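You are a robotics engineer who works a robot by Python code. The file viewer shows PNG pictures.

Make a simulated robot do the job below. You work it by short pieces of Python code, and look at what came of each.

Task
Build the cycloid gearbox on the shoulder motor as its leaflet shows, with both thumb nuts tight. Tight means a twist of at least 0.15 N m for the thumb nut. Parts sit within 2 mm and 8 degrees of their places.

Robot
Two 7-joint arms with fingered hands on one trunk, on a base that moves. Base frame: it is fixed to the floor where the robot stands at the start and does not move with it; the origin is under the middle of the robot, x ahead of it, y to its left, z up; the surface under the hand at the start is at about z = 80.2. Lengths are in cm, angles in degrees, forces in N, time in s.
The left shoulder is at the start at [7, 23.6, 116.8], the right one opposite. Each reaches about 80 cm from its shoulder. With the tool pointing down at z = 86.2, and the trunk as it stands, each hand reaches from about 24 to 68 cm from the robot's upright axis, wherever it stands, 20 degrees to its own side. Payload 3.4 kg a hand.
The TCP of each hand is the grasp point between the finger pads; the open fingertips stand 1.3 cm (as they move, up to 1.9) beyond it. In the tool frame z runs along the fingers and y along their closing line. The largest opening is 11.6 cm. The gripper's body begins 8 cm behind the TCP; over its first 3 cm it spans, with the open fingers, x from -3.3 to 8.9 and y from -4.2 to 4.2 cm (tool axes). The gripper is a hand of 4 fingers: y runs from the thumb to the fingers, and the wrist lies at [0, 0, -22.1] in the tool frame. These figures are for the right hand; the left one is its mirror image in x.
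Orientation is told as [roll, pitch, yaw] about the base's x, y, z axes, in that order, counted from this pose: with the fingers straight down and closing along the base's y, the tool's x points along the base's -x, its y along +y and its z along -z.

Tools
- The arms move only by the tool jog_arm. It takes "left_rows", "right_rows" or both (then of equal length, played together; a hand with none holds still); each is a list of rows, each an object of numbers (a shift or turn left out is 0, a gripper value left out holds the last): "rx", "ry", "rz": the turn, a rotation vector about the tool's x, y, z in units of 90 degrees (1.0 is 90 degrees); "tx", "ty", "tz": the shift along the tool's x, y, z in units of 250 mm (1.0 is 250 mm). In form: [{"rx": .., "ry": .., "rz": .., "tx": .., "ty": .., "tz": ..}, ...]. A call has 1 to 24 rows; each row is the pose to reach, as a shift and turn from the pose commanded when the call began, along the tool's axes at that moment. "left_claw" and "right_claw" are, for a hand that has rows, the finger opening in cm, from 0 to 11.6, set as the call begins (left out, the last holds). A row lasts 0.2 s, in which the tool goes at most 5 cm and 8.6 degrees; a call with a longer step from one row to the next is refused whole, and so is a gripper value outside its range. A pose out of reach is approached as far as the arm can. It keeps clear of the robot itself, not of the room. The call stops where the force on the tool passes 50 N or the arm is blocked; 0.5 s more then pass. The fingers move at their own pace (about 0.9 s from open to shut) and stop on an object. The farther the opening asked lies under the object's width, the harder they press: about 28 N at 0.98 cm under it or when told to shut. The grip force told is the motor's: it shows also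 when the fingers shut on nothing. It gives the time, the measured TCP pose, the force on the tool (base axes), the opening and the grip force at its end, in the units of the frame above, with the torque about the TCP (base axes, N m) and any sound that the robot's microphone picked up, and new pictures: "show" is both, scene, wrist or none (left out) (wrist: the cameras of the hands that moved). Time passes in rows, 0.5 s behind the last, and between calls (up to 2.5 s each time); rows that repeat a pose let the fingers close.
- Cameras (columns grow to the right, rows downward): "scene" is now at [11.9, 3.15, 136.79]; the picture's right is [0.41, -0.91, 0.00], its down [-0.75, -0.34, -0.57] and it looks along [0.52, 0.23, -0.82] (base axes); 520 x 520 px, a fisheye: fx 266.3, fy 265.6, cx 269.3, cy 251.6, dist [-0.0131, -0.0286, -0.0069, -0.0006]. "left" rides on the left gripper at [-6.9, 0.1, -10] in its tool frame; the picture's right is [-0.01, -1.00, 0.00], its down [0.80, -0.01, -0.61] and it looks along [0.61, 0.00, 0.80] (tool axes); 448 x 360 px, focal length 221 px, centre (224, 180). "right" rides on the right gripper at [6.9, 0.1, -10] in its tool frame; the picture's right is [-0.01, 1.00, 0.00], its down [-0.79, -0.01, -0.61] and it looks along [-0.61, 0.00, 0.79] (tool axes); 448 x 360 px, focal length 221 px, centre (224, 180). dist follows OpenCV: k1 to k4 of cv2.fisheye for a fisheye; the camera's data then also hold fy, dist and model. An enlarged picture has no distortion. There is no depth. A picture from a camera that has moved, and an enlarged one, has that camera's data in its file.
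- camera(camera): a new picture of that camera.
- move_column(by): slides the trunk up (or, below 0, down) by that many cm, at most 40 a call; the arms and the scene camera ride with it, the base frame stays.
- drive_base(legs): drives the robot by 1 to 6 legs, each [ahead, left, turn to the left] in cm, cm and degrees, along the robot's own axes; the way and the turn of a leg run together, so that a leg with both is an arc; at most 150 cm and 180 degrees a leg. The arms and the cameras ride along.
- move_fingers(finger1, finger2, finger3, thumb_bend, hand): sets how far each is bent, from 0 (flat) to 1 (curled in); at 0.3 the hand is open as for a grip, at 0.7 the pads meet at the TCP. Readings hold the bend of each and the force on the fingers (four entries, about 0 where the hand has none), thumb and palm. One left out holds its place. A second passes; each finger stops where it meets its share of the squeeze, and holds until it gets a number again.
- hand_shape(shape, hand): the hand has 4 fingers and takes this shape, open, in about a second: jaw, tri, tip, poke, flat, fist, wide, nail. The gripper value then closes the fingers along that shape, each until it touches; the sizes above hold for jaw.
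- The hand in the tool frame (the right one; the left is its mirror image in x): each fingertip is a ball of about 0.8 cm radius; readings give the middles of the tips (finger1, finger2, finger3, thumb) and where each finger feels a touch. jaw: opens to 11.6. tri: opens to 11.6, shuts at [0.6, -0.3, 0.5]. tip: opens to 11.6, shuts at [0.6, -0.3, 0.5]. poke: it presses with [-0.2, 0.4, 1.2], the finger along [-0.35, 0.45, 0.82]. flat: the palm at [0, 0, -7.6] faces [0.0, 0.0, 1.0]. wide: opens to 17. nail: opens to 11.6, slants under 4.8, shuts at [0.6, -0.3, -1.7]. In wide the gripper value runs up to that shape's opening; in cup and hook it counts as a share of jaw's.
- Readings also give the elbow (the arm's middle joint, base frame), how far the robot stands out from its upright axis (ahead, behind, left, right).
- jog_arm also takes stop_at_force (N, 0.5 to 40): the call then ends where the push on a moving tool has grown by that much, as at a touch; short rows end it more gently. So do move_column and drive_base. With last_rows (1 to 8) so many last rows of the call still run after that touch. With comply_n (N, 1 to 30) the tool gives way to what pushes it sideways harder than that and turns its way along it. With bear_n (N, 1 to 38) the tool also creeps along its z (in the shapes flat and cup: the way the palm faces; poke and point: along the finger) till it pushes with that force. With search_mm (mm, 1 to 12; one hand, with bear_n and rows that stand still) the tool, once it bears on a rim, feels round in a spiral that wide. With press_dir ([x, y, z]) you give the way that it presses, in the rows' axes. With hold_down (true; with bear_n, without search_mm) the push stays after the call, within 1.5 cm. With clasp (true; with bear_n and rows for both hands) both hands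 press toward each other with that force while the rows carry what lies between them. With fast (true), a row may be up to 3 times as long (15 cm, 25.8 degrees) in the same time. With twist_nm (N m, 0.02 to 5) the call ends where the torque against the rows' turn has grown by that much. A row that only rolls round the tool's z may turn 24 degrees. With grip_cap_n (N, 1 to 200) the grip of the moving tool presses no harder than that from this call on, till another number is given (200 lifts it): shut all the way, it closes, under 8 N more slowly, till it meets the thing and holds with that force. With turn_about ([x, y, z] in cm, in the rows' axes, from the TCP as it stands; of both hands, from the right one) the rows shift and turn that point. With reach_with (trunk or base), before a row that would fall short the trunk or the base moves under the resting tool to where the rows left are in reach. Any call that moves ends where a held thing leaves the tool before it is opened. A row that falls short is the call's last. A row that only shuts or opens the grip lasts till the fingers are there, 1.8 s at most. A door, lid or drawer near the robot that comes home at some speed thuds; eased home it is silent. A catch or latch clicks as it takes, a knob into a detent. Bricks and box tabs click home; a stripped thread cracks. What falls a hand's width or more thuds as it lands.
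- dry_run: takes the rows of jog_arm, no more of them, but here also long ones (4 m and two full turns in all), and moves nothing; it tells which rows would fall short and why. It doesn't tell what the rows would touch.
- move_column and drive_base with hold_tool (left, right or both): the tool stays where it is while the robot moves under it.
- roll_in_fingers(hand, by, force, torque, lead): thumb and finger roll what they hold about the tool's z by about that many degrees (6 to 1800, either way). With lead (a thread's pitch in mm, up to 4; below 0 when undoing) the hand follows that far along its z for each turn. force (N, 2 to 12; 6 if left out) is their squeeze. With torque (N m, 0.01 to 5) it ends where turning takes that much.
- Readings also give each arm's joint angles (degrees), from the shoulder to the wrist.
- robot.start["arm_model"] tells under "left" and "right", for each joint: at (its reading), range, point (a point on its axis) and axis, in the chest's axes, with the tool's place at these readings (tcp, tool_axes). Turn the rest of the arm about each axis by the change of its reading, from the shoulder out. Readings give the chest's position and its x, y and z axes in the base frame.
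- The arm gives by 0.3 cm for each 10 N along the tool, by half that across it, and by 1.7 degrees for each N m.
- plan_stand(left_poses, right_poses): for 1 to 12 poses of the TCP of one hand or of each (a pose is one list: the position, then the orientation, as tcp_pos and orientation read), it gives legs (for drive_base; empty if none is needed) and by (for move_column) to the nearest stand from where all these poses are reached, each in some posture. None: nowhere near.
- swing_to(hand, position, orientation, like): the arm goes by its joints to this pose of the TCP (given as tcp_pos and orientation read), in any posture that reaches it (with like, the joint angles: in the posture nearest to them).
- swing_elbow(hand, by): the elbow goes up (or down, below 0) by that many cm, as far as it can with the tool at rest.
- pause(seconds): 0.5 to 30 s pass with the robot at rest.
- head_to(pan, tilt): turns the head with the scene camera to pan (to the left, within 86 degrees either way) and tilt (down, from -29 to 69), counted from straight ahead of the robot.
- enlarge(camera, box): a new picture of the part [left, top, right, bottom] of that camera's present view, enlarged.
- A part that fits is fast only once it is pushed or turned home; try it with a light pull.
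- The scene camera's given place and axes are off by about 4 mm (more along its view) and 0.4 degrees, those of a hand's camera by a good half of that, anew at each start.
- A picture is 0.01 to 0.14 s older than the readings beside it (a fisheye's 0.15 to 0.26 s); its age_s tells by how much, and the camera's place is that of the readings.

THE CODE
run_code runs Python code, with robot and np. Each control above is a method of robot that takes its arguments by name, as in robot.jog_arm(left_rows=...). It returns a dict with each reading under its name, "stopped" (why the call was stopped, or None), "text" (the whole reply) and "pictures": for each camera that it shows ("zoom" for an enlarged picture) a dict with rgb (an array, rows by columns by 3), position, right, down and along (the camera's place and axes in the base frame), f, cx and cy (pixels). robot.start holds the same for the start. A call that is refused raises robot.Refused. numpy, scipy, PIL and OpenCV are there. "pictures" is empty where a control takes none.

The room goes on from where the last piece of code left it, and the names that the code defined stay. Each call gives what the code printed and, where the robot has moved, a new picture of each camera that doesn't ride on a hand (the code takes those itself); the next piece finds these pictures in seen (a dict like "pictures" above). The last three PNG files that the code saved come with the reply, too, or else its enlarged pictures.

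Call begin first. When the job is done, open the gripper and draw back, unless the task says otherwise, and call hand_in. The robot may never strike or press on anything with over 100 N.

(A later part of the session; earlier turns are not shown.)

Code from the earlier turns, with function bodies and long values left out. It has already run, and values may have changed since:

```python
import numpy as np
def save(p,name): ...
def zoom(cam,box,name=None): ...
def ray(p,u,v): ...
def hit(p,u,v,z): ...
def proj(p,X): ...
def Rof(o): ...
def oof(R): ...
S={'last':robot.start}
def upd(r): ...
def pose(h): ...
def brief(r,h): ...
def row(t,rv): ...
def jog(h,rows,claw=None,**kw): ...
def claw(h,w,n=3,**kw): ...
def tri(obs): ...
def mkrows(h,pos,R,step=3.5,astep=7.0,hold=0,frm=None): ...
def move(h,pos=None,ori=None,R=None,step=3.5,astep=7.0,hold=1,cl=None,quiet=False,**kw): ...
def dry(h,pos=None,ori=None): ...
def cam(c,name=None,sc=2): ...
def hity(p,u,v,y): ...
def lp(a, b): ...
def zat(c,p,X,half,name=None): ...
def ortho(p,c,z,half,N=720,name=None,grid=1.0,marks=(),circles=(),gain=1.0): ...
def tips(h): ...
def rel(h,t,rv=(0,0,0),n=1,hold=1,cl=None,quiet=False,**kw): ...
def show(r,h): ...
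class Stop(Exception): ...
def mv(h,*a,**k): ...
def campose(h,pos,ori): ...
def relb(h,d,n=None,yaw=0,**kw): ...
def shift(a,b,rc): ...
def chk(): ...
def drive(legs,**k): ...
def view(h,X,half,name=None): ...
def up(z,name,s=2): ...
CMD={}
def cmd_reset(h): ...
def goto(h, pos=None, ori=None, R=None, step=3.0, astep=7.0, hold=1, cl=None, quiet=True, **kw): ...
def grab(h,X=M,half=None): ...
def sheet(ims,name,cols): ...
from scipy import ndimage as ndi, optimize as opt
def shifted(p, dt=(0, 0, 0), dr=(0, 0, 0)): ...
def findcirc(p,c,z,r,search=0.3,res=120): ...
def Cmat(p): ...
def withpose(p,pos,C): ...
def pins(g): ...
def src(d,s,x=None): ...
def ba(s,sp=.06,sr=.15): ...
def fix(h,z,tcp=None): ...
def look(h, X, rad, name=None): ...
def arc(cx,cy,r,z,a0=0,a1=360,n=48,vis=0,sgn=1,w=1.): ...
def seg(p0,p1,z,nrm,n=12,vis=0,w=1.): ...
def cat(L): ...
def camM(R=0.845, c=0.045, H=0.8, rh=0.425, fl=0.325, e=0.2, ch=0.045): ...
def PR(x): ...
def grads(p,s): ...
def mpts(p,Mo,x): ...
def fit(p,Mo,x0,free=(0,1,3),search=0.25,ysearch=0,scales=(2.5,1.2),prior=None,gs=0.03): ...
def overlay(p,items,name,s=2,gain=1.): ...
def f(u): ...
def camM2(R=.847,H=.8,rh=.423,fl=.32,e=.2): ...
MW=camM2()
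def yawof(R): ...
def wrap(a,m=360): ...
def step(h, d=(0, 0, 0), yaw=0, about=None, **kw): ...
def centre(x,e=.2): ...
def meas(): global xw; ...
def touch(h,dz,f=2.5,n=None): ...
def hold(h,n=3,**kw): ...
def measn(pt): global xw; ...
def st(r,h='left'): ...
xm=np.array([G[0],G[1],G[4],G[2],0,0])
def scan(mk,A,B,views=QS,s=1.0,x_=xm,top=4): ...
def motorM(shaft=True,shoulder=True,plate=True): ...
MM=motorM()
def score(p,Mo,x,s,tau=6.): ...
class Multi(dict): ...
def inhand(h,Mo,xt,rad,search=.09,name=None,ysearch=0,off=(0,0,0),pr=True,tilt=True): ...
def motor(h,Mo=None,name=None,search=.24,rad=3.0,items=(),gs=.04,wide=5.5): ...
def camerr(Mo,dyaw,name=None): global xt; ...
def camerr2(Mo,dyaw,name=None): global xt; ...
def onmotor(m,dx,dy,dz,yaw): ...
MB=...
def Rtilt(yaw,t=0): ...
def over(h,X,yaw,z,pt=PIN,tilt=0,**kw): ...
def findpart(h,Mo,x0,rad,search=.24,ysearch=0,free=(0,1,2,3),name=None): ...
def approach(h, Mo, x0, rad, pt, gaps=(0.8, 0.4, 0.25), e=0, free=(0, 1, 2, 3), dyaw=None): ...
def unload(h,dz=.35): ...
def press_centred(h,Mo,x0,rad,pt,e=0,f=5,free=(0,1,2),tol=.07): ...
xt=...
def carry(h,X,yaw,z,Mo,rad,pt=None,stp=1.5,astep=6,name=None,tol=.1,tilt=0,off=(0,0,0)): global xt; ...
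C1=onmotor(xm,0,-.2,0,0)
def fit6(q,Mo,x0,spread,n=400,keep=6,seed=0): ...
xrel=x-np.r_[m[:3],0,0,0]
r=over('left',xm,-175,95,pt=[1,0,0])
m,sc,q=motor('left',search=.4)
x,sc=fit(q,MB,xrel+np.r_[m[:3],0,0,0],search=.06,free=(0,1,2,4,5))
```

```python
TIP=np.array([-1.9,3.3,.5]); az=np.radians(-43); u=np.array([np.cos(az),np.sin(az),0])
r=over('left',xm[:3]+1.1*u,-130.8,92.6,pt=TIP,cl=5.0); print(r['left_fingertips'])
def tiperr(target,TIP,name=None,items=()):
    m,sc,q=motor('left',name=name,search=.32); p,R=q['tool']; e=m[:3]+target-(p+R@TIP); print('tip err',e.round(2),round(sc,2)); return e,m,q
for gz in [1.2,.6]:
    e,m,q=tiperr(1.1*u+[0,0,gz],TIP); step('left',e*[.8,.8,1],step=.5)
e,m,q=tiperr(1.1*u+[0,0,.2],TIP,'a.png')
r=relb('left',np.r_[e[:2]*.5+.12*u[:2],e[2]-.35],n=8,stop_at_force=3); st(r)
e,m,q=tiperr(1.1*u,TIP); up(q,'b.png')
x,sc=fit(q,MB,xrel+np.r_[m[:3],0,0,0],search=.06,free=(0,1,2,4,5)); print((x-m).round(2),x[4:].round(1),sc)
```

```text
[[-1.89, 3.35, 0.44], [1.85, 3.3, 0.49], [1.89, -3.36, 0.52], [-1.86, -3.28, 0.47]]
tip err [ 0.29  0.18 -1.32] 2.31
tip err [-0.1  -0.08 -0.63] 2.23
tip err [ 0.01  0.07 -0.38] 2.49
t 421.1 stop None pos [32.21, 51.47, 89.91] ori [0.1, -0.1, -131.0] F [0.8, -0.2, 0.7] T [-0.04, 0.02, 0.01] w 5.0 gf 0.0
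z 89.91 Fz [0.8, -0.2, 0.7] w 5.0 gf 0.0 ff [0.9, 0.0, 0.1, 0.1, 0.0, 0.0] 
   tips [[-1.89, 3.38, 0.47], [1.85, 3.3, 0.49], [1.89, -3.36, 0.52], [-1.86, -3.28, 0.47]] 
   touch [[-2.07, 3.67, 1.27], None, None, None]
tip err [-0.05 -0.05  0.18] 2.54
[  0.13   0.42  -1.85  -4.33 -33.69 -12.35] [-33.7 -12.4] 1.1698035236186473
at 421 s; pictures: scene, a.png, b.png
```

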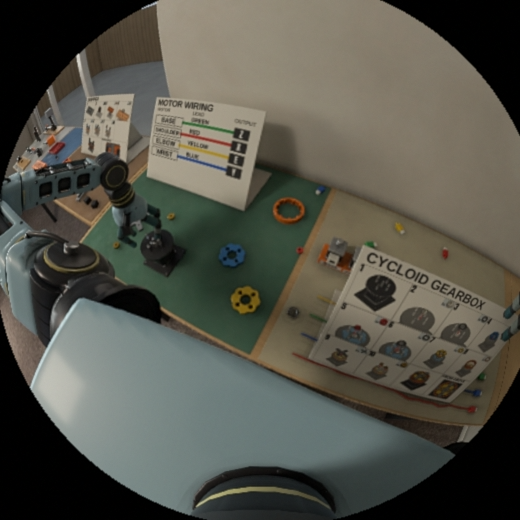

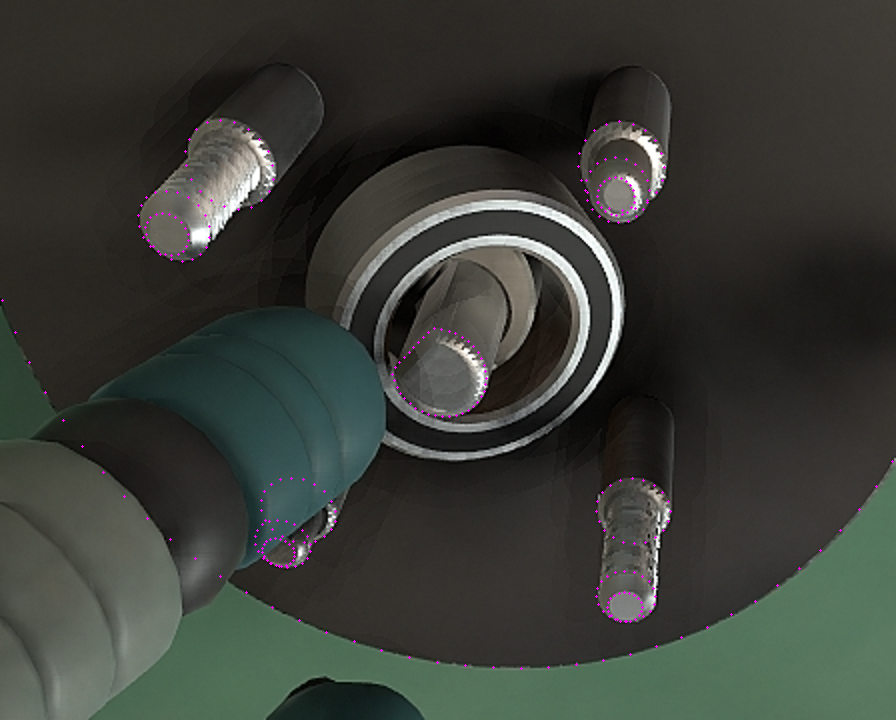

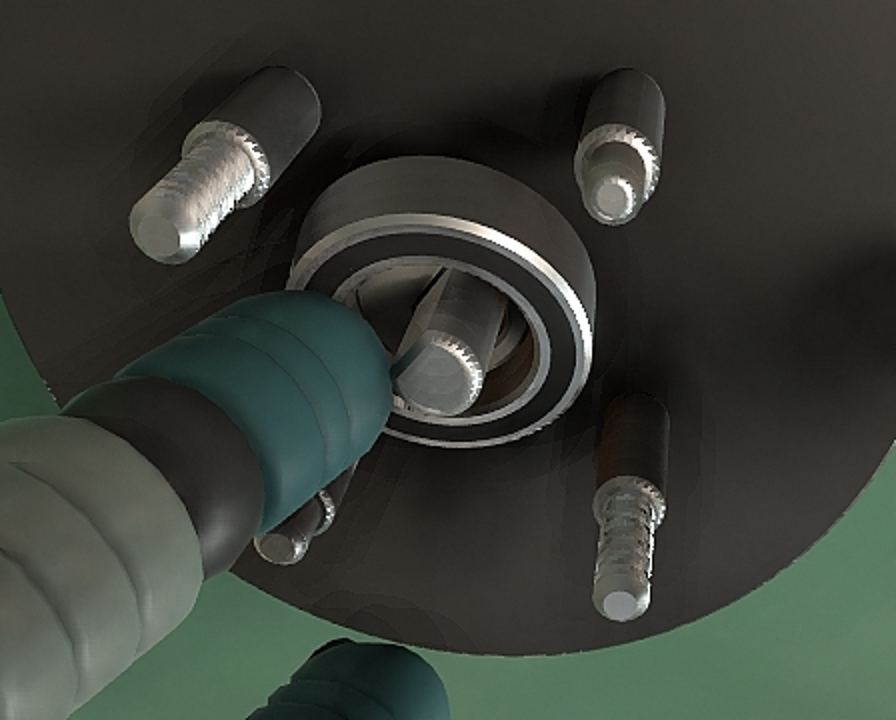

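```python
cmd_reset('left')
step('left',[0,0,2.2],step=.5)
m,sc,q=motor('left')
def brgpose(m,q,name='a.png'):
    x,sc=fit6(q,MB,np.r_[m[:3]+[0,-.1,-1.25],0,0,0],np.array([.45,.45,.35,0,30,30]),n=5000,keep=12)
    n=PR(x)[:,2]; print('top',(x-m)[:3].round(2),'bottom',(x[:3]-.9*n-m[:3]).round(2),'tilt',np.degrees(np.arccos(n[2])).round(1),'low side az',np.degrees(np.arctan2(n[1],n[0])).round(0),round(sc,2))
    overlay(q,[(MB,x),(MW,onmotor(m,0,0,-1.7,-90))],name); return x
x=brgpose(m,q)
```

```text
top [ 0.15  0.01 -1.14] bottom [-0.03 -0.23 -1.99] tilt 19.7 low side az 53.0 2.12
at 423 s; pictures: scene, a.png
```

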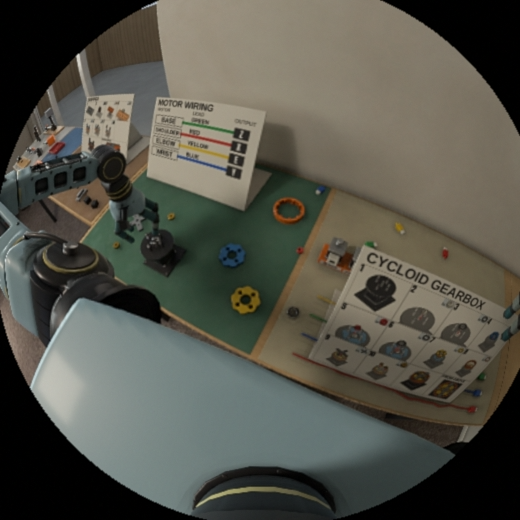

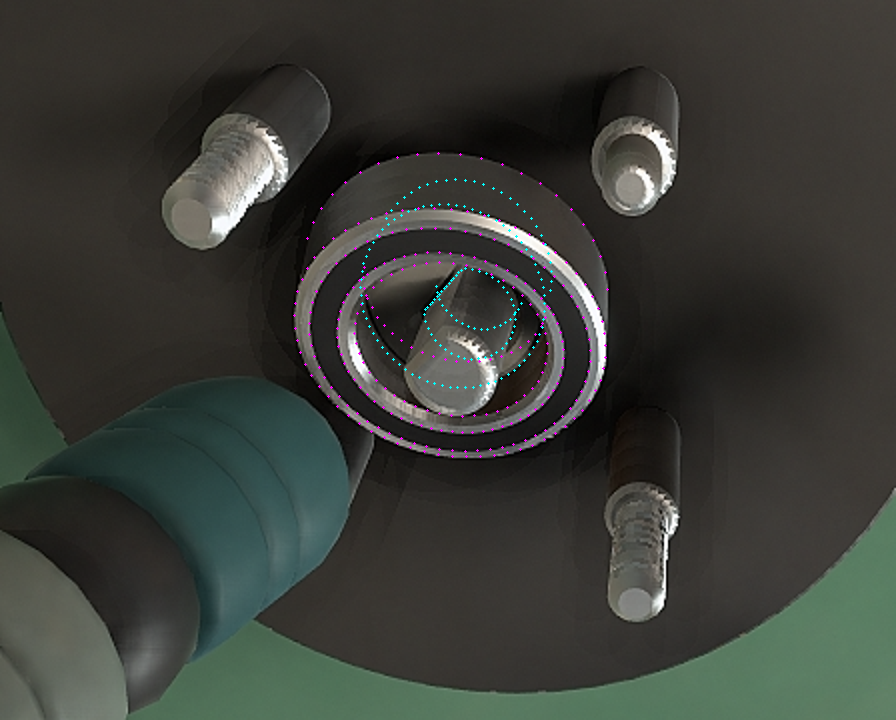

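```python
TIP=np.array([-1.9,-3.3,.5]); az=np.radians(-126); u=np.array([np.cos(az),np.sin(az),0])
step('left',[0,0,1.0])
r=over('left',xm[:3]+1.2*u,-40.8,93.0,pt=TIP)
for gz in [1.2,.6]:
    e,m,q=tiperr(1.2*u+[0,0,gz],TIP); step('left',e*[.8,.8,1],step=.5)
e,m,q=tiperr(1.2*u+[0,0,.1],TIP,'a.png')
r=relb('left',np.r_[e[:2]*.6+.2*u[:2],e[2]-.55],n=10,stop_at_force=4); st(r)
e,m,q=tiperr(1.2*u,TIP); up(q,'b.png')
```

```text
tip err [-0.04  0.01 -1.89] 2.42
tip err [-0.14  0.02 -0.47] 2.46
tip err [ 0.02 -0.02 -0.43] 2.62
t 431.1 stop None pos [32.36, 51.18, 89.8] ori [0.1, 0.2, -40.5] F [-0.2, 0.1, -0.3] T [0.0, 0.02, -0.01] w 5.01 gf 0.1
z 89.8 Fz [-0.2, 0.1, -0.3] w 5.01 gf 0.1 ff [0.0, 0.2, 0.0, 0.0, 0.0, 0.1] 
   tips [[-1.87, 3.32, 0.42], [1.85, 3.3, 0.49], [1.89, -3.36, 0.52], [-1.86, -3.28, 0.47]] 
   touch None
tip err [0.16 0.15 0.36] 2.56
at 431 s; pictures: scene, a.png, b.png
```

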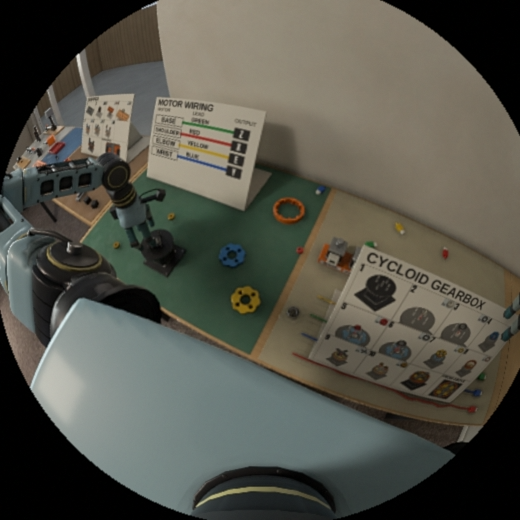

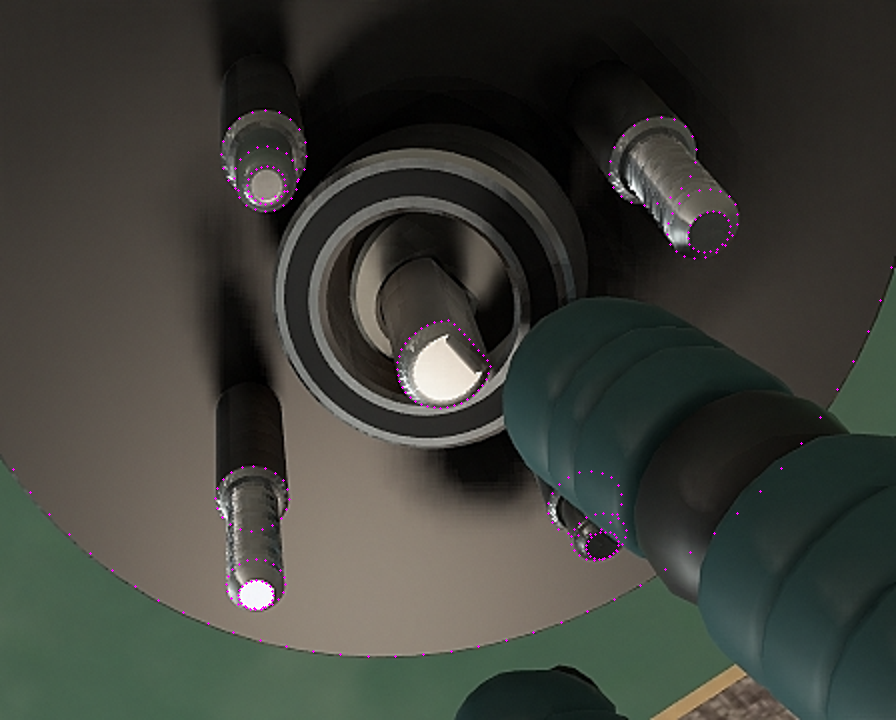

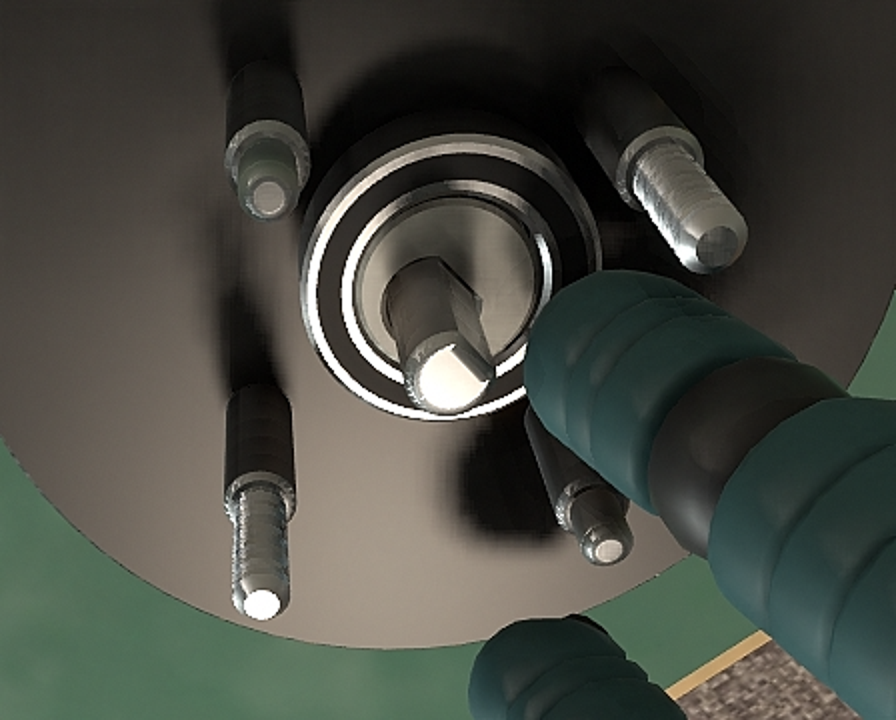

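```python
cmd_reset('left')
step('left',[0,0,3.5],step=.7)
r=over('left',xm,-40.8,94,pt=[1,0,0])
m,sc,q=motor('left',search=.32)
x,sc=fit(q,MB,onmotor(m,0,-.2,-1.65,0),search=.09,free=(0,1,2,4,5)); print((x-m).round(3),sc); B1=x-m
SH=cat([seg((.3,-.26),(.3,.26),-.3,(1,0),n=20),seg((.23,-.22),(.23,.22),-.22,(1,0),n=20,w=.5)])
qs=look('left',m[:3],1.0); xs,sc=fit(qs,SH,onmotor(m,0,0,0,-90),search=.03,ysearch=12,free=(0,1,3)); print('flat',xs[3]-m[3],sc)
overlay(q,[(MB,x),(MM,m)],'a.png'); ortho(qs,m[:2],m[2]-.3,.8,name='b.png',grid=.2)
```

```text
[ 0.049 -0.25  -1.646  0.     0.252 -0.28 ] 2.1733180293930103
flat -114.41084593728857 1.064849788293022
at 434 s; pictures: scene, a.png, b.png
```

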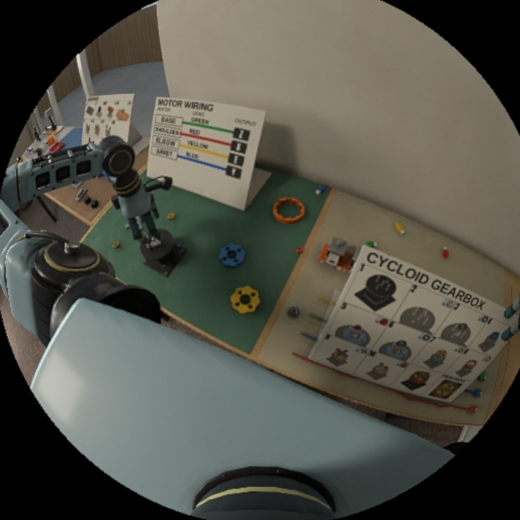

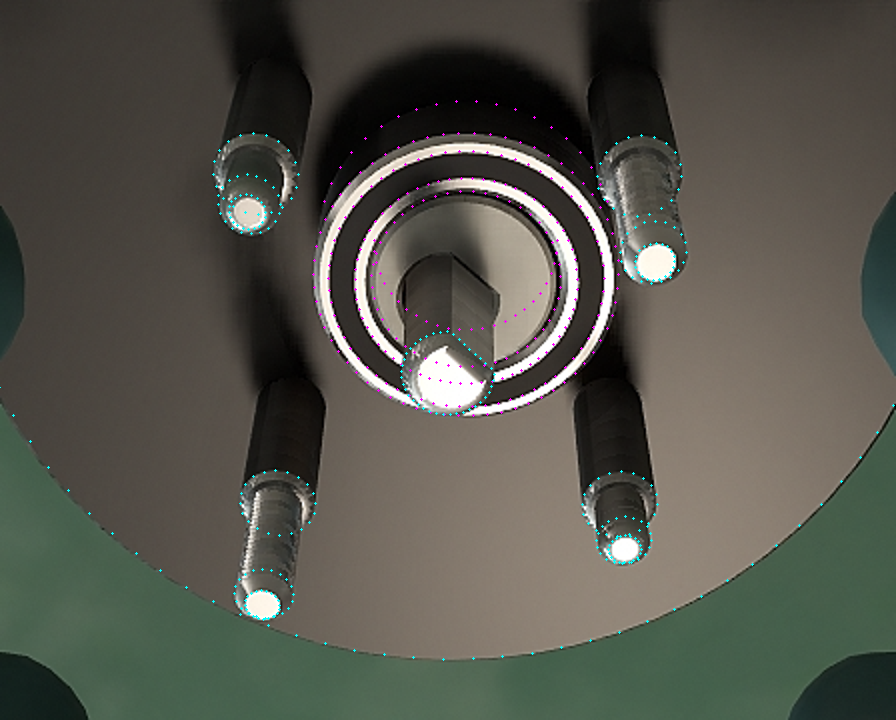

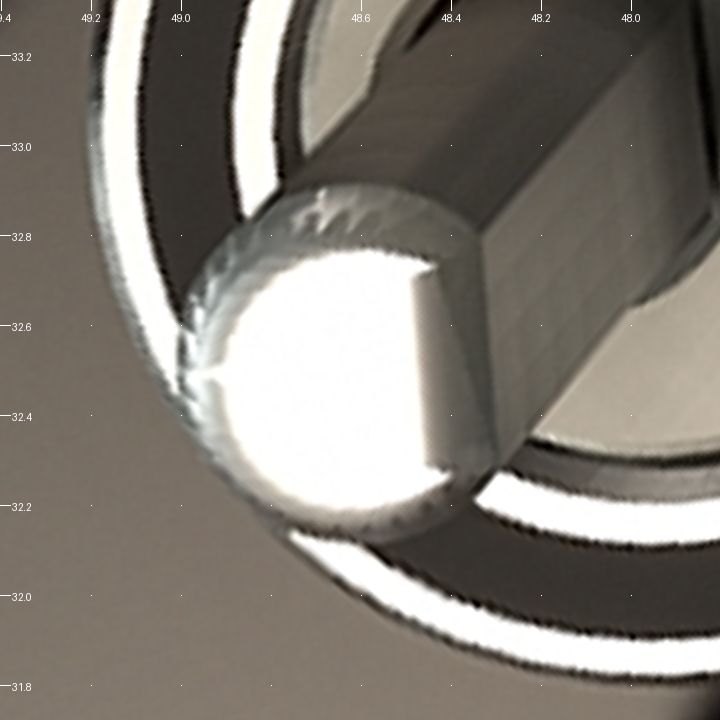

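```python
MP=motorM(plate=False); WV=[]
for yw,zz in [(-63,93.5),(-108,94),(-153,93.5)]:
    r=over('left',xm,yw,zz,pt=[0,0,0],cl=7.5)
    m,sc,q=motor('left',Mo=MP,wide=0); qw=look('left',xm[:3]+[0,0,-2.5],5.3); WV.append((qw,m)); print((m-xm).round(3),round(sc,2))
A=np.arange(4.62,4.85,.01);B=np.arange(-3.2,-2.4,.02)
for vis,(a0,a1) in [(0,(0,360)),(1,(0,360))]:
    Sx=np.array([[np.mean([score(q,arc(0,0,a,b,a0,a1,n=120,vis=vis),m,1.) for q,m in WV]) for b in B] for a in A])
    mx=np.argwhere(ndi.maximum_filter(Sx,3)==Sx); print([(round(float(A[i]),2),round(float(B[j]),2),round(float(Sx[i,j]),2)) for i,j in sorted(mx,key=lambda k:-Sx[k[0],k[1]])[:4]])
overlay(qw,[(arc(0,0,4.73,-2.59,n=120),m)],'a.png',gain=1.5)
r=over('left',[43,32],-136.7,93,pt=[0,0,0]); r=over('left',[43,32],-136.7,86,pt=[1.5,0,0])
qd=look('left',[43,32,81],4.0); ortho(qd,[43,32],81.0,4.2,name='b.png',gain=1.3)
```

```text
[0.031 0.045 0.001 0.044 0.    0.   ] 1.46
[ 0.064  0.115  0.076 -0.123  0.     0.   ] 1.4
[ 0.08   0.034 -0.021  0.046  0.     0.   ] 1.51
[(4.81, -2.7, 1.11), (4.75, -2.6, 1.04), (4.63, -2.78, 0.08), (4.62, -3.0, 0.07)]
[(4.8, -2.78, 0.8), (4.79, -2.86, 0.8), (4.81, -2.7, 0.79), (4.82, -2.6, 0.78)]
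at 443 s; pictures: scene, a.png, b.png
```

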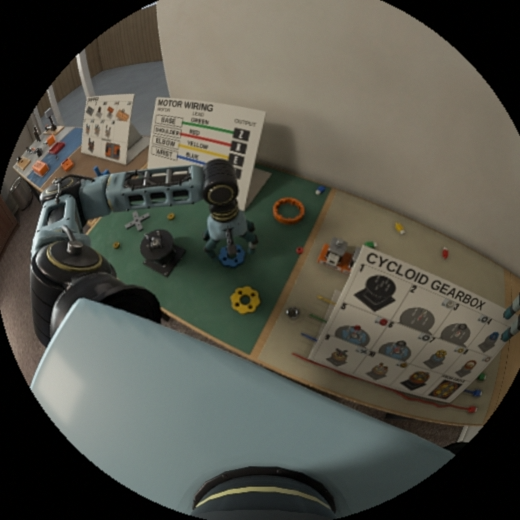

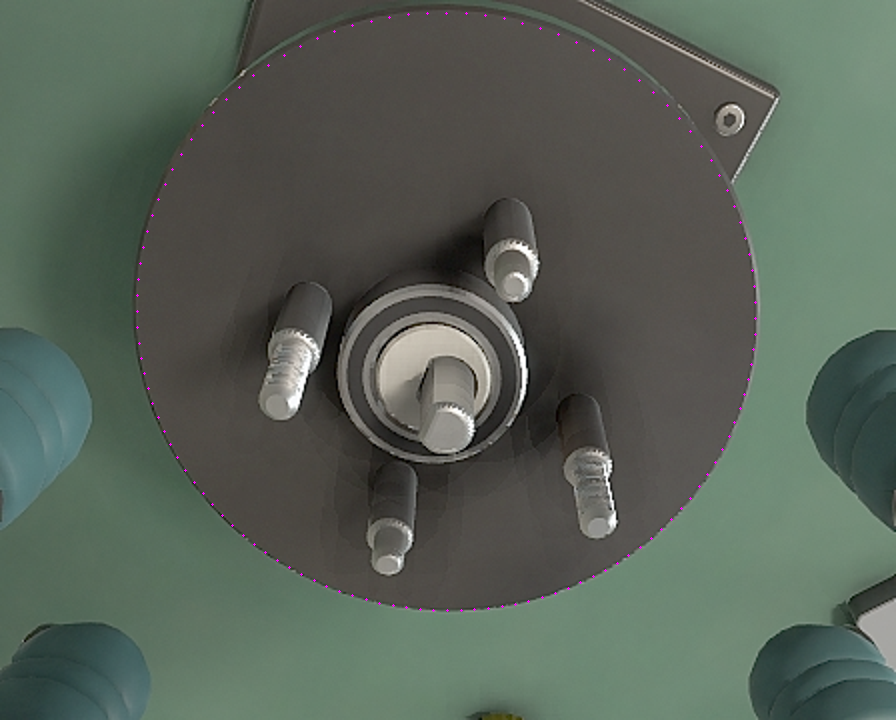

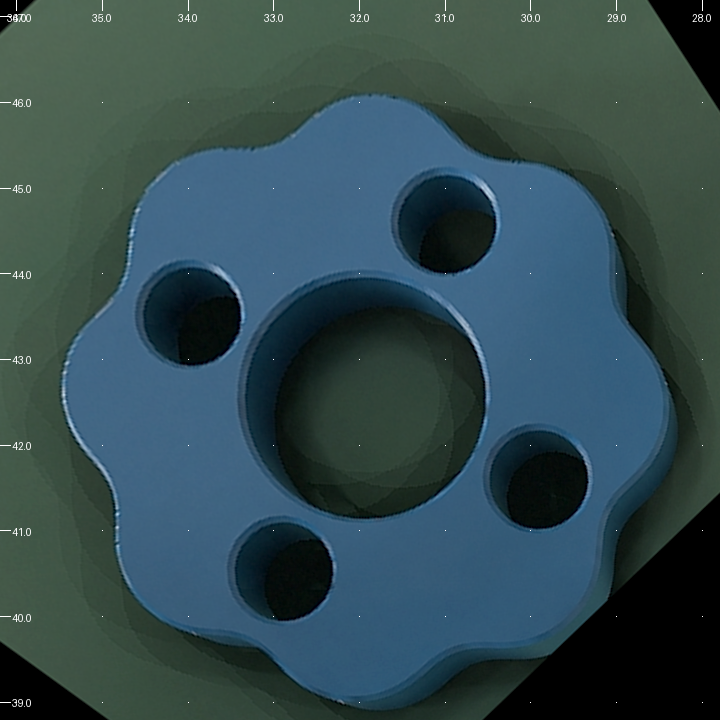

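```python
def motorM2(pins=True,shaft=True):
    L=[arc(0,0,4.805,-2.69,n=120,w=.7)]
    if pins: L.append(motorM(shaft=shaft,plate=False))
    return cat(L)
MM=motorM2()
def cyc(Rp,rp,e=.2,N=9,n=160,phase=0):
    t=(np.arange(n)+.5)/n*2*np.pi
    P=np.stack([Rp*np.cos(t)-e*np.cos(N*t),Rp*np.sin(t)-e*np.sin(N*t)],1)
    T=np.stack([-Rp*np.sin(t)+e*N*np.sin(N*t),Rp*np.cos(t)-e*N*np.cos(N*t)],1); T/=np.linalg.norm(T,axis=1)[:,None]
    Nn=np.stack([T[:,1],-T[:,0]],1); P=P-rp*Nn   # valley at angle 0
    c,s=np.cos(np.radians(phase)),np.sin(np.radians(phase)); Q=np.array([[c,-s],[s,c]])
    return P@Q.T,Nn@Q.T
def discM(Rp=3.7,rp=.34,rc=1.42,rh=.575,rho=2.25,H=.78,phase=0):
    P,Nn=cyc(Rp,rp,phase=phase); n=len(P); N3=np.c_[Nn,np.zeros(n)]
    L=[(np.c_[P,np.zeros(n)],N3,np.zeros(n),np.ones(n)),(np.c_[P,np.full(n,-H)],N3,np.ones(n),np.full(n,.5))]
    L+=[arc(0,0,rc,0,n=48,sgn=-1),arc(0,0,rc,-H,n=48,sgn=-1,vis=1,w=.6)]
    for a,b in [(rho,0),(0,rho),(-rho,0),(0,-rho)]: L+=[arc(a,b,rh,0,n=24,sgn=-1),arc(a,b,rh,-H,n=24,sgn=-1,vis=1,w=.4)]
    return cat(L)
xd,sc=fit(qd,discM(),[42.55,31.93,81.0,-24.2,0,0],search=.09); print(xd,sc)
d0=np.array([3.7,.34,1.42,.575,2.25,.78])
def mk(u): 
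    d=d0+np.array([u[0]*.01+u[1]*.05,u[1]*.05,u[2]*.01,u[3]*.01,u[4]*.01,u[5]*.03]); return d
o=opt.minimize(lambda u:-score(qd,discM(*mk(u)),xd+np.r_[u[6:8]*.01,0,u[8]*.3,0,0],1.0),np.zeros(9),method='Nelder-Mead',options=dict(initial_simplex=np.r_[np.zeros((1,9)),np.eye(9)],maxiter=3000))
dB=mk(o.x); xd=xd+np.r_[o.x[6:8]*.01,0,o.x[8]*.3,0,0]; print(dB.round(3),xd.round(3),-o.fun)
overlay(qd,[(discM(*dB),xd)],'a.png',gain=1.3)
```

```text
[ 42.55816296  31.94162753  81.         -25.19799191   0.           0.        ] 1.6403411353207862
[3.797 0.447 1.408 0.575 2.236 0.754] [ 42.553  31.937  81.    -25.149   0.      0.   ] 1.652472496686773
at 443 s; pictures: a.png
```

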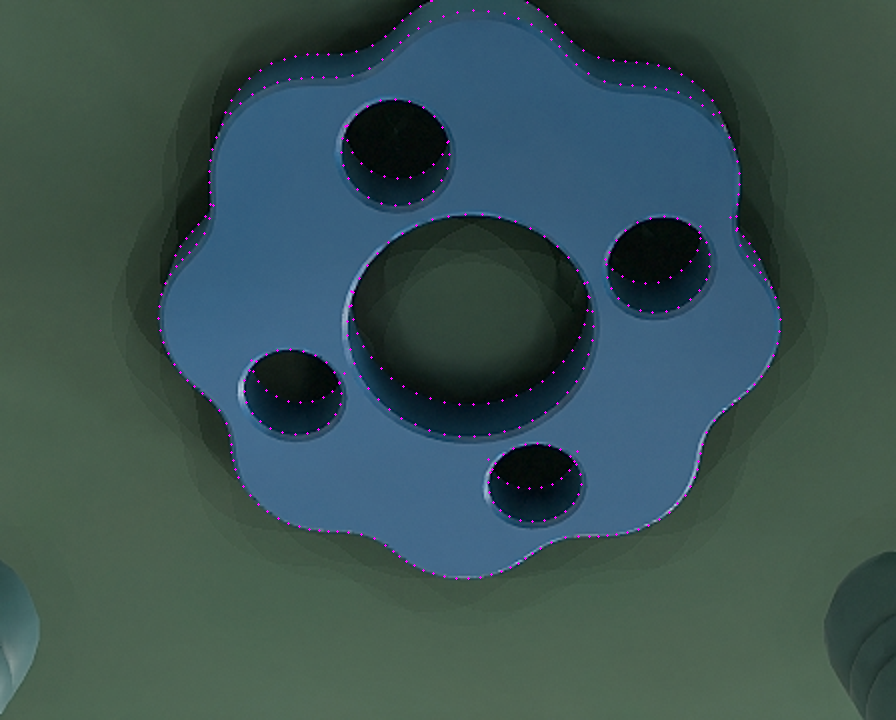

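```python
dB=dB*2.255/dB[4]; MDB=discM(*dB); MID=np.array([0,0,.5])
r=over('left',xd,xd[3]+22.5-135,83.2,pt=MID,cl=6.6,step=1)
x=approach('left',MDB,xd,4.0,MID,gaps=(1.0,.55,.4),dyaw=112.5)
x=press_centred('left',MDB,xd,4.0,MID,f=4,free=(0,1,2,3),tol=.1)
r=hold('left',8,claw=3.8,grip_cap_n=4,bear_n=4); st(r)
r=hold('left',5,bear_n=6); st(r)
xt,q,x=inhand('left',MDB,np.r_[0,0,.65,112.5,0,0],3.9,search=.15,name='a.png')
unload('left',.9); r=hold('left',3); st(r)
xt,q,x=inhand('left',MDB,xt,3.9,name='b.png')
```

```text
off [-0.095 -0.021  1.932] 0.2 1.69
  off [-0.095 -0.104  0.962] 0.3 1.67
  off [0.025 0.043 0.554] 0.2 1.7
  off [-0.022  0.008  0.308] 0.2 1.7
t 447.4 stop stopped in row 5 (left hand): the force on the tool changed by as much as was asked; the commanded pose now lies on the row's line, as far along as the tool got pos [42.75, 31.93, 81.6] ori [0.1, -0.2, -137.8] F [0.1, 0.6, 1.7] T [0.02, -0.04, 0.01] w 6.58 gf 0.1
  pressed [-0.025 -0.028  0.156] tool [-0.038  0.004 -0.156] 1.7
z 81.62 Fz [-0.12, -0.45, 4.4] w 5.25 gf 4.0 ff [4.5, 4.4, 3.7, 0.1, 4.0, 0.1] 
   tips [[-1.86, 3.62, 0.52], [1.87, 3.44, 0.52], [1.83, -3.51, 0.51], [-1.91, -3.3, 0.54]] 
   touch [[-1.76, 3.25, 0.79], [1.8, 3.23, 0.79], [1.91, -3.2, 0.73], [-1.71, -2.8, 0.47]]
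z 81.61 Fz [0.34, 0.0, 5.01] w 5.25 gf 4.6 ff [4.9, 4.8, 4.1, 0.0, 4.8, 0.1] 
   tips [[-1.86, 3.62, 0.52], [1.87, 3.44, 0.52], [1.83, -3.51, 0.51], [-1.91, -3.3, 0.54]] 
   touch [[-1.85, 3.34, 0.82], [1.8, 3.16, 0.79], [1.8, -3.3, 0.92], [-1.78, -2.91, 0.61]]
in hand [0.083, 0.055, 0.664, 114.178, -0.243, -0.056] 1.57
z 82.31 Fz [0.05, -0.25, -0.46] w 5.23 gf 3.4 ff [3.2, 3.1, 2.4, 0.0, 4.0, 0.1] 
   tips [[-1.86, 3.62, 0.52], [1.87, 3.44, 0.52], [1.83, -3.51, 0.51], [-1.91, -3.3, 0.54]] 
   touch [[-1.76, 2.91, 0.53], [1.83, 2.91, 0.58], [1.75, -2.77, 0.43], [-1.79, -2.76, 0.51]]
in hand [0.081, 0.05, 0.663, 114.22, -0.286, -0.063] 1.41
at 454 s; pictures: scene, a.png, b.png
```

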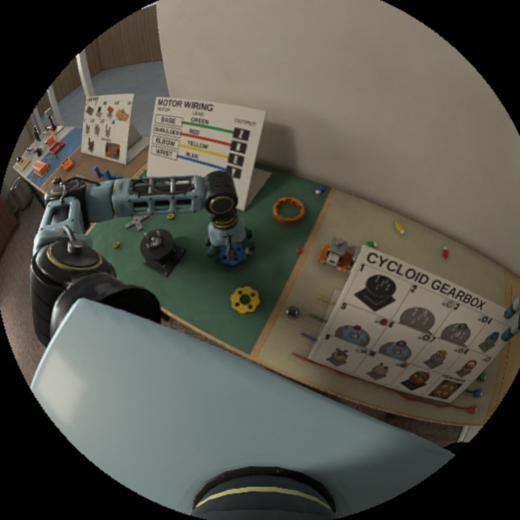

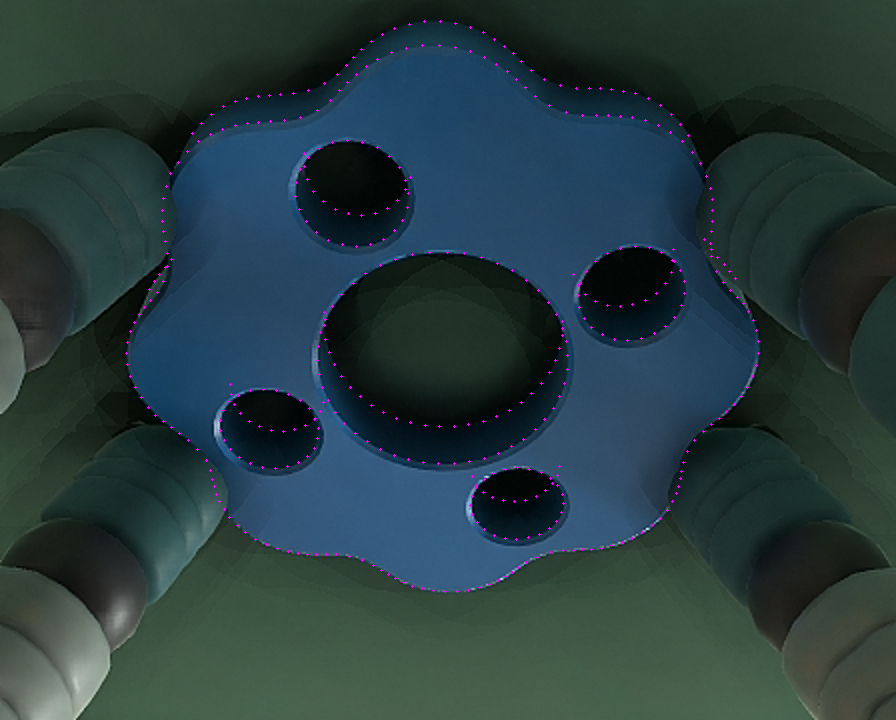

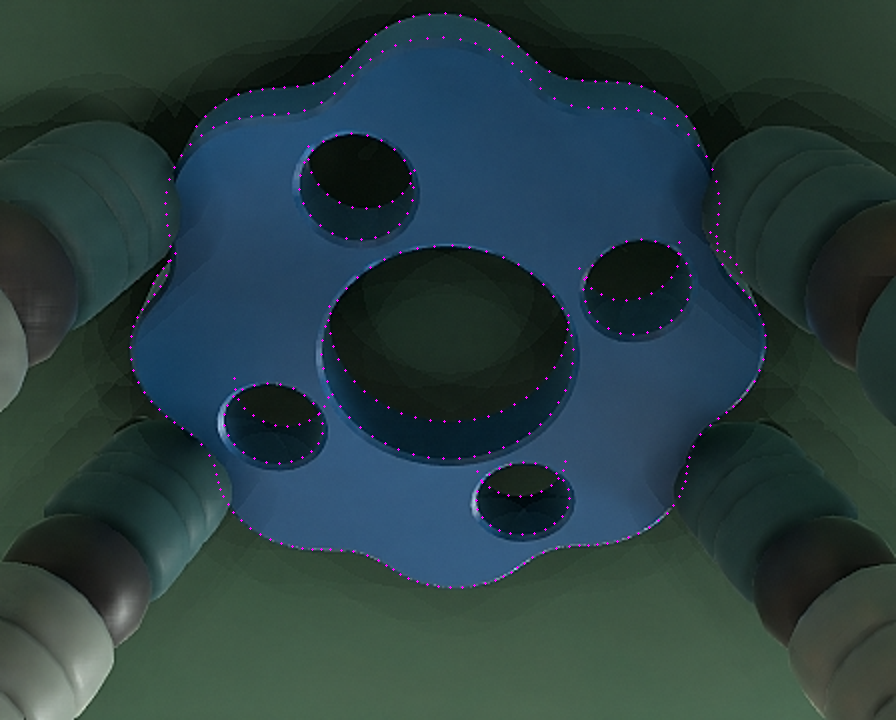

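```python
def rock(h,th,Mo,rad,fmax=11):
    global xt
    p,R=CMD[h]; yw=yawof(R); t=np.radians(abs(th)); zt=80.18+1.88*np.sin(t)+.52*np.cos(t)+.88
    goto(h,[p[0],p[1],zt+.9],R=Rtilt(yw,th),astep=4)
    r=touch(h,1.15,f=fmax); st(r)
    unload(h,1.0)
    goto(h,[p[0],p[1],82.5],R=Rtilt(yw,0),astep=4)
    q=look(h,pose(h)[0]+[0,0,-.5],rad); pp,R=q['tool']
    x,sc=fit6(q,Mo,np.r_[pp+R@(xt[:3]+[0,0,-.15]),xt[3]+yawof(R),0,0],np.array([.12,.12,.2,1.5,5,5]),n=1500,keep=4)
    n=R.T@PR(x)[:,2]; xt=np.r_[R.T@(x[:3]-pp),wrap(x[3]-yawof(R)),np.degrees(n[:2])]; print('in hand',xt.round(3),round(sc,2),S['last'][h+'_finger forces'])
    overlay(q,[(Mo,x)],'a.png')
cmd_reset('left')
rock('left',14,MDB,3.9)
```

```text
z 82.13 Fz [0.3, 0.8, 5.7] w 5.22 gf 4.0 ff [5.3, 3.4, 2.1, 0.0, 7.2, 0.0] 
   tips [[-1.86, 3.62, 0.52], [1.87, 3.44, 0.52], [1.83, -3.51, 0.51], [-1.87, -3.32, 0.37]] 
   touch [[-2.02, 3.3, 0.73], [1.82, 2.92, 0.5], [1.76, -2.79, 0.46], [-1.97, -2.99, 0.83]]
in hand [  0.093   0.057   0.613 114.572   1.974  -0.311] 1.35 [3.3, 3.2, 2.3, 0.1, 4.1, 0.1]
at 460 s; pictures: scene, a.png
```

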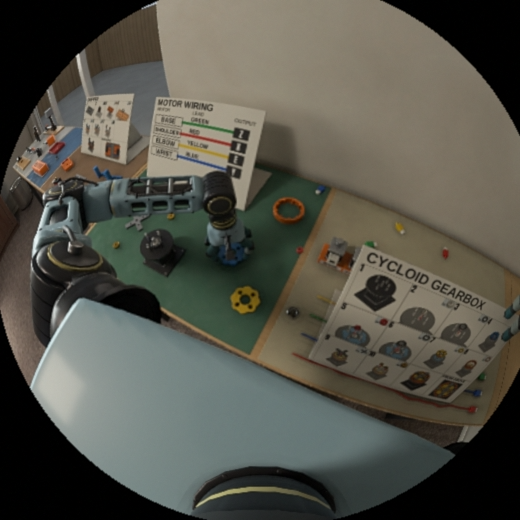

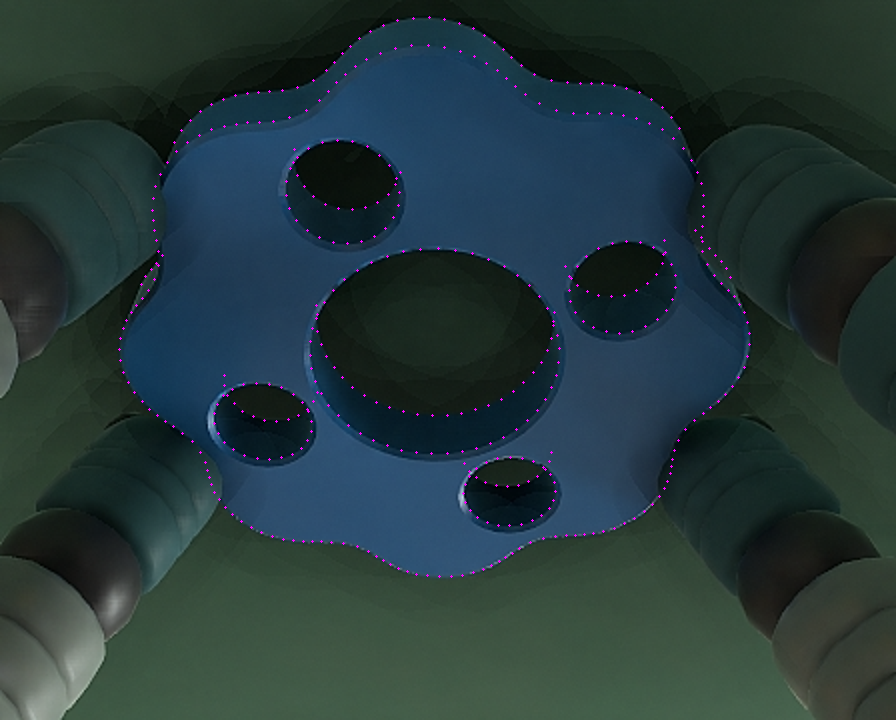

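```python
def rock(h,th,Mo,rad,fmax=10):
    global xt
    p,R=CMD[h]; yw=yawof(R); t=np.radians(abs(th)); zt=80.18+2.2*np.sin(t)+.52*np.cos(t)+.88
    goto(h,[p[0],p[1],zt+.9],R=Rtilt(yw,th),astep=4); print(S['last'][h+'_orientation'],S['last'][h+'_joint angles'])
    r=touch(h,1.1,f=fmax); st(r)
    unload(h,1.0)
    goto(h,[p[0],p[1],82.5],R=Rtilt(yw,0),astep=4)
    q=look(h,pose(h)[0]+[0,0,-.5],rad); pp,R=q['tool']
    x,sc=fit6(q,Mo,np.r_[pp+R@(xt[:3]+[0,0,-.15]),xt[3]+yawof(R),0,0],np.array([.12,.12,.2,1.5,6,6]),n=1500,keep=4)
    n=R.T@PR(x)[:,2]; xt=np.r_[R.T@(x[:3]-pp),wrap(x[3]-yawof(R)),np.degrees(n[:2])]; print('in hand',xt.round(3),round(sc,2),S['last'][h+'_finger forces'])
    overlay(q,[(Mo,x)],'a.png')
rock('left',22,MDB,3.9)
rock('left',-17,MDB,3.9)
```

```text
[0.0, 22.0, -138.0] [36.4, 69.5, -70.7, 129.4, 34.3, -83.0, 16.9]
z 82.21 Fz [0.9, 0.2, 3.7] w 3.66 gf 3.0 ff [3.8, 0.0, 0.0, 0.0, 2.5, 0.1] 
   tips [[-1.91, 2.58, 0.43], [1.89, 2.34, 0.26], [1.91, -2.46, 0.4], [-1.81, -2.44, 0.38]] 
   touch [[-2.17, 2.61, 1.04], None, None, [-2.0, -2.3, 0.96]]
t 465.7 stop stopped in row 2 (left hand): the held thing left the tool; the commanded pose is now the measured one pos [42.61, 32.03, 83.09] ori [-0.1, 22.1, -138.0] F [-0.3, 0.3, 0.1] T [-0.02, 0.02, -0.03] w 3.66 gf 0.0
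in hand [  2.672   0.186   3.072 116.911  -5.05  -26.749] 0.66 [0.0, 0.3, 0.0, 0.0, 0.0, 0.1]
[0.2, -17.0, -138.1] [40.5, 67.7, -61.4, 102.8, 85.5, -80.9, -17.7]
t 471.1 stop stopped in row 7 (left hand): the force on the tool changed by as much as was asked; the commanded pose now lies on the row's line, as far along as the tool got pos [42.77, 32.09, 83.06] ori [0.7, -16.5, -138.4] F [-0.2, 0.5, 3.6] T [-0.05, -0.1, 0.0] w 3.66 gf 0.0
z 83.06 Fz [-0.2, 0.5, 3.6] w 3.66 gf 0.0 ff [0.1, 3.3, 0.6, 0.1, 0.0, 0.1] 
   tips [[-1.93, 2.71, 0.48], [1.87, 2.74, 0.49], [1.95, -2.62, 0.59], [-1.78, -2.67, 0.57]] 
   touch [None, [2.23, 3.0, 1.43], [2.35, -2.95, 1.27], None]
in hand [  1.747   0.356   1.648 131.72    0.218  -0.342] 1.39 [0.1, 0.0, 0.0, 0.1, 0.1, 0.1]
at 474 s; pictures: scene, a.png
```

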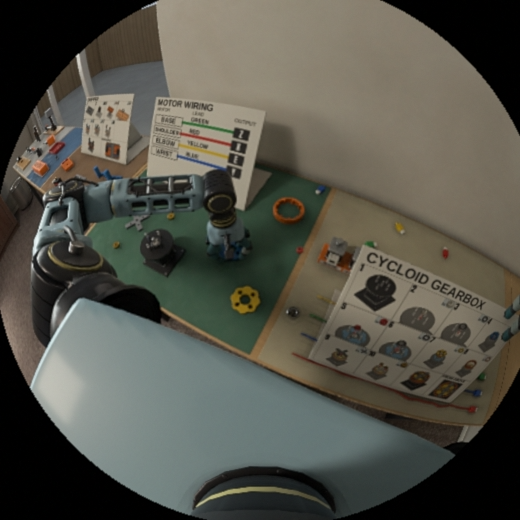

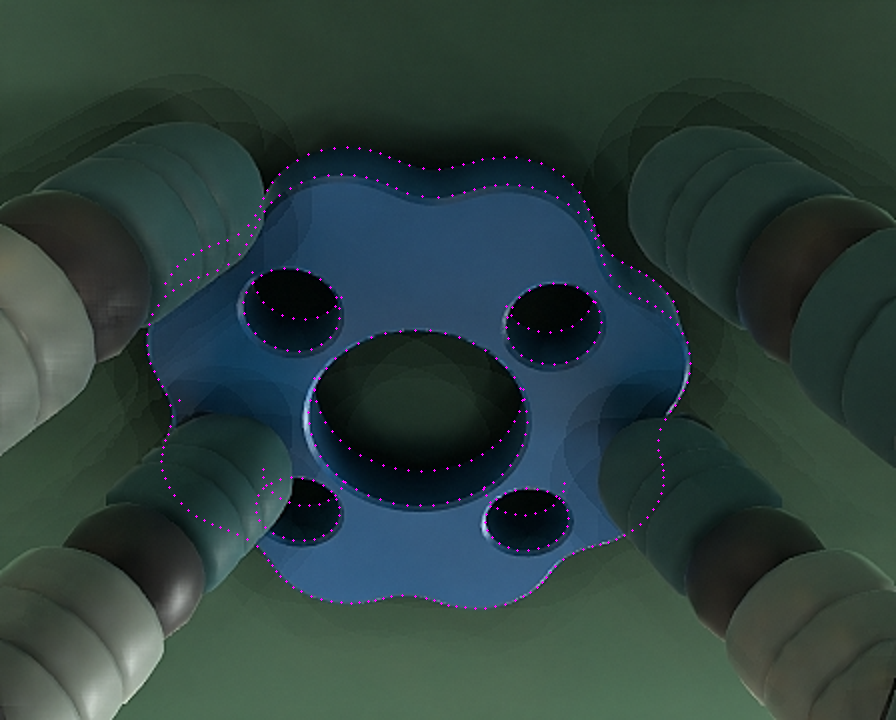

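```python
cmd_reset('left'); step('left',[0,0,4],step=1)
r=over('left',[43,32],-137,87,pt=[1.5,0,0],cl=7)
qd=look('left',[43.8,33,81],5); xd,sc=fit(qd,MDB,[43.6,33.3,81,-6,0,0],search=.6,ysearch=8,gs=.08); print(xd.round(2),sc)
r=over('left',[44,40],-137,97,pt=[0,0,0])
r=over('left',[44.4,56.5],-90,96,pt=[0,0,0]); r=over('left',[44.4,56.5],-10,86,pt=[-1,0,0],cl=4)
qn=look('left',[44.4,56.5,81],1.6,'a.png'); ortho(qn,[44.4,56.3],81,1.6,name='b.png',grid=.5,gain=1.2)
r=over('left',[40,66.5],-10,96,pt=[0,0,0]); print(r['left_joint angles'],r['left_elbow'])
r=over('left',[37.7,66.5],-10,88,pt=[1,0,0],cl=9)
qc=look('left',[37.7,66.5,80.7],5); ortho(qc,[37.7,66.5],80.7,5,name='c.png',grid=1,gain=1.2)
```

```text
[44.02 32.97 81.   -6.34  0.    0.  ] 1.6234404394552067
[39.0, 98.0, -52.6, 76.7, 99.7, -78.2, 60.6] [12.56, 53.8, 123.76]
at 486 s; pictures: scene, a.png, b.png, c.png
```

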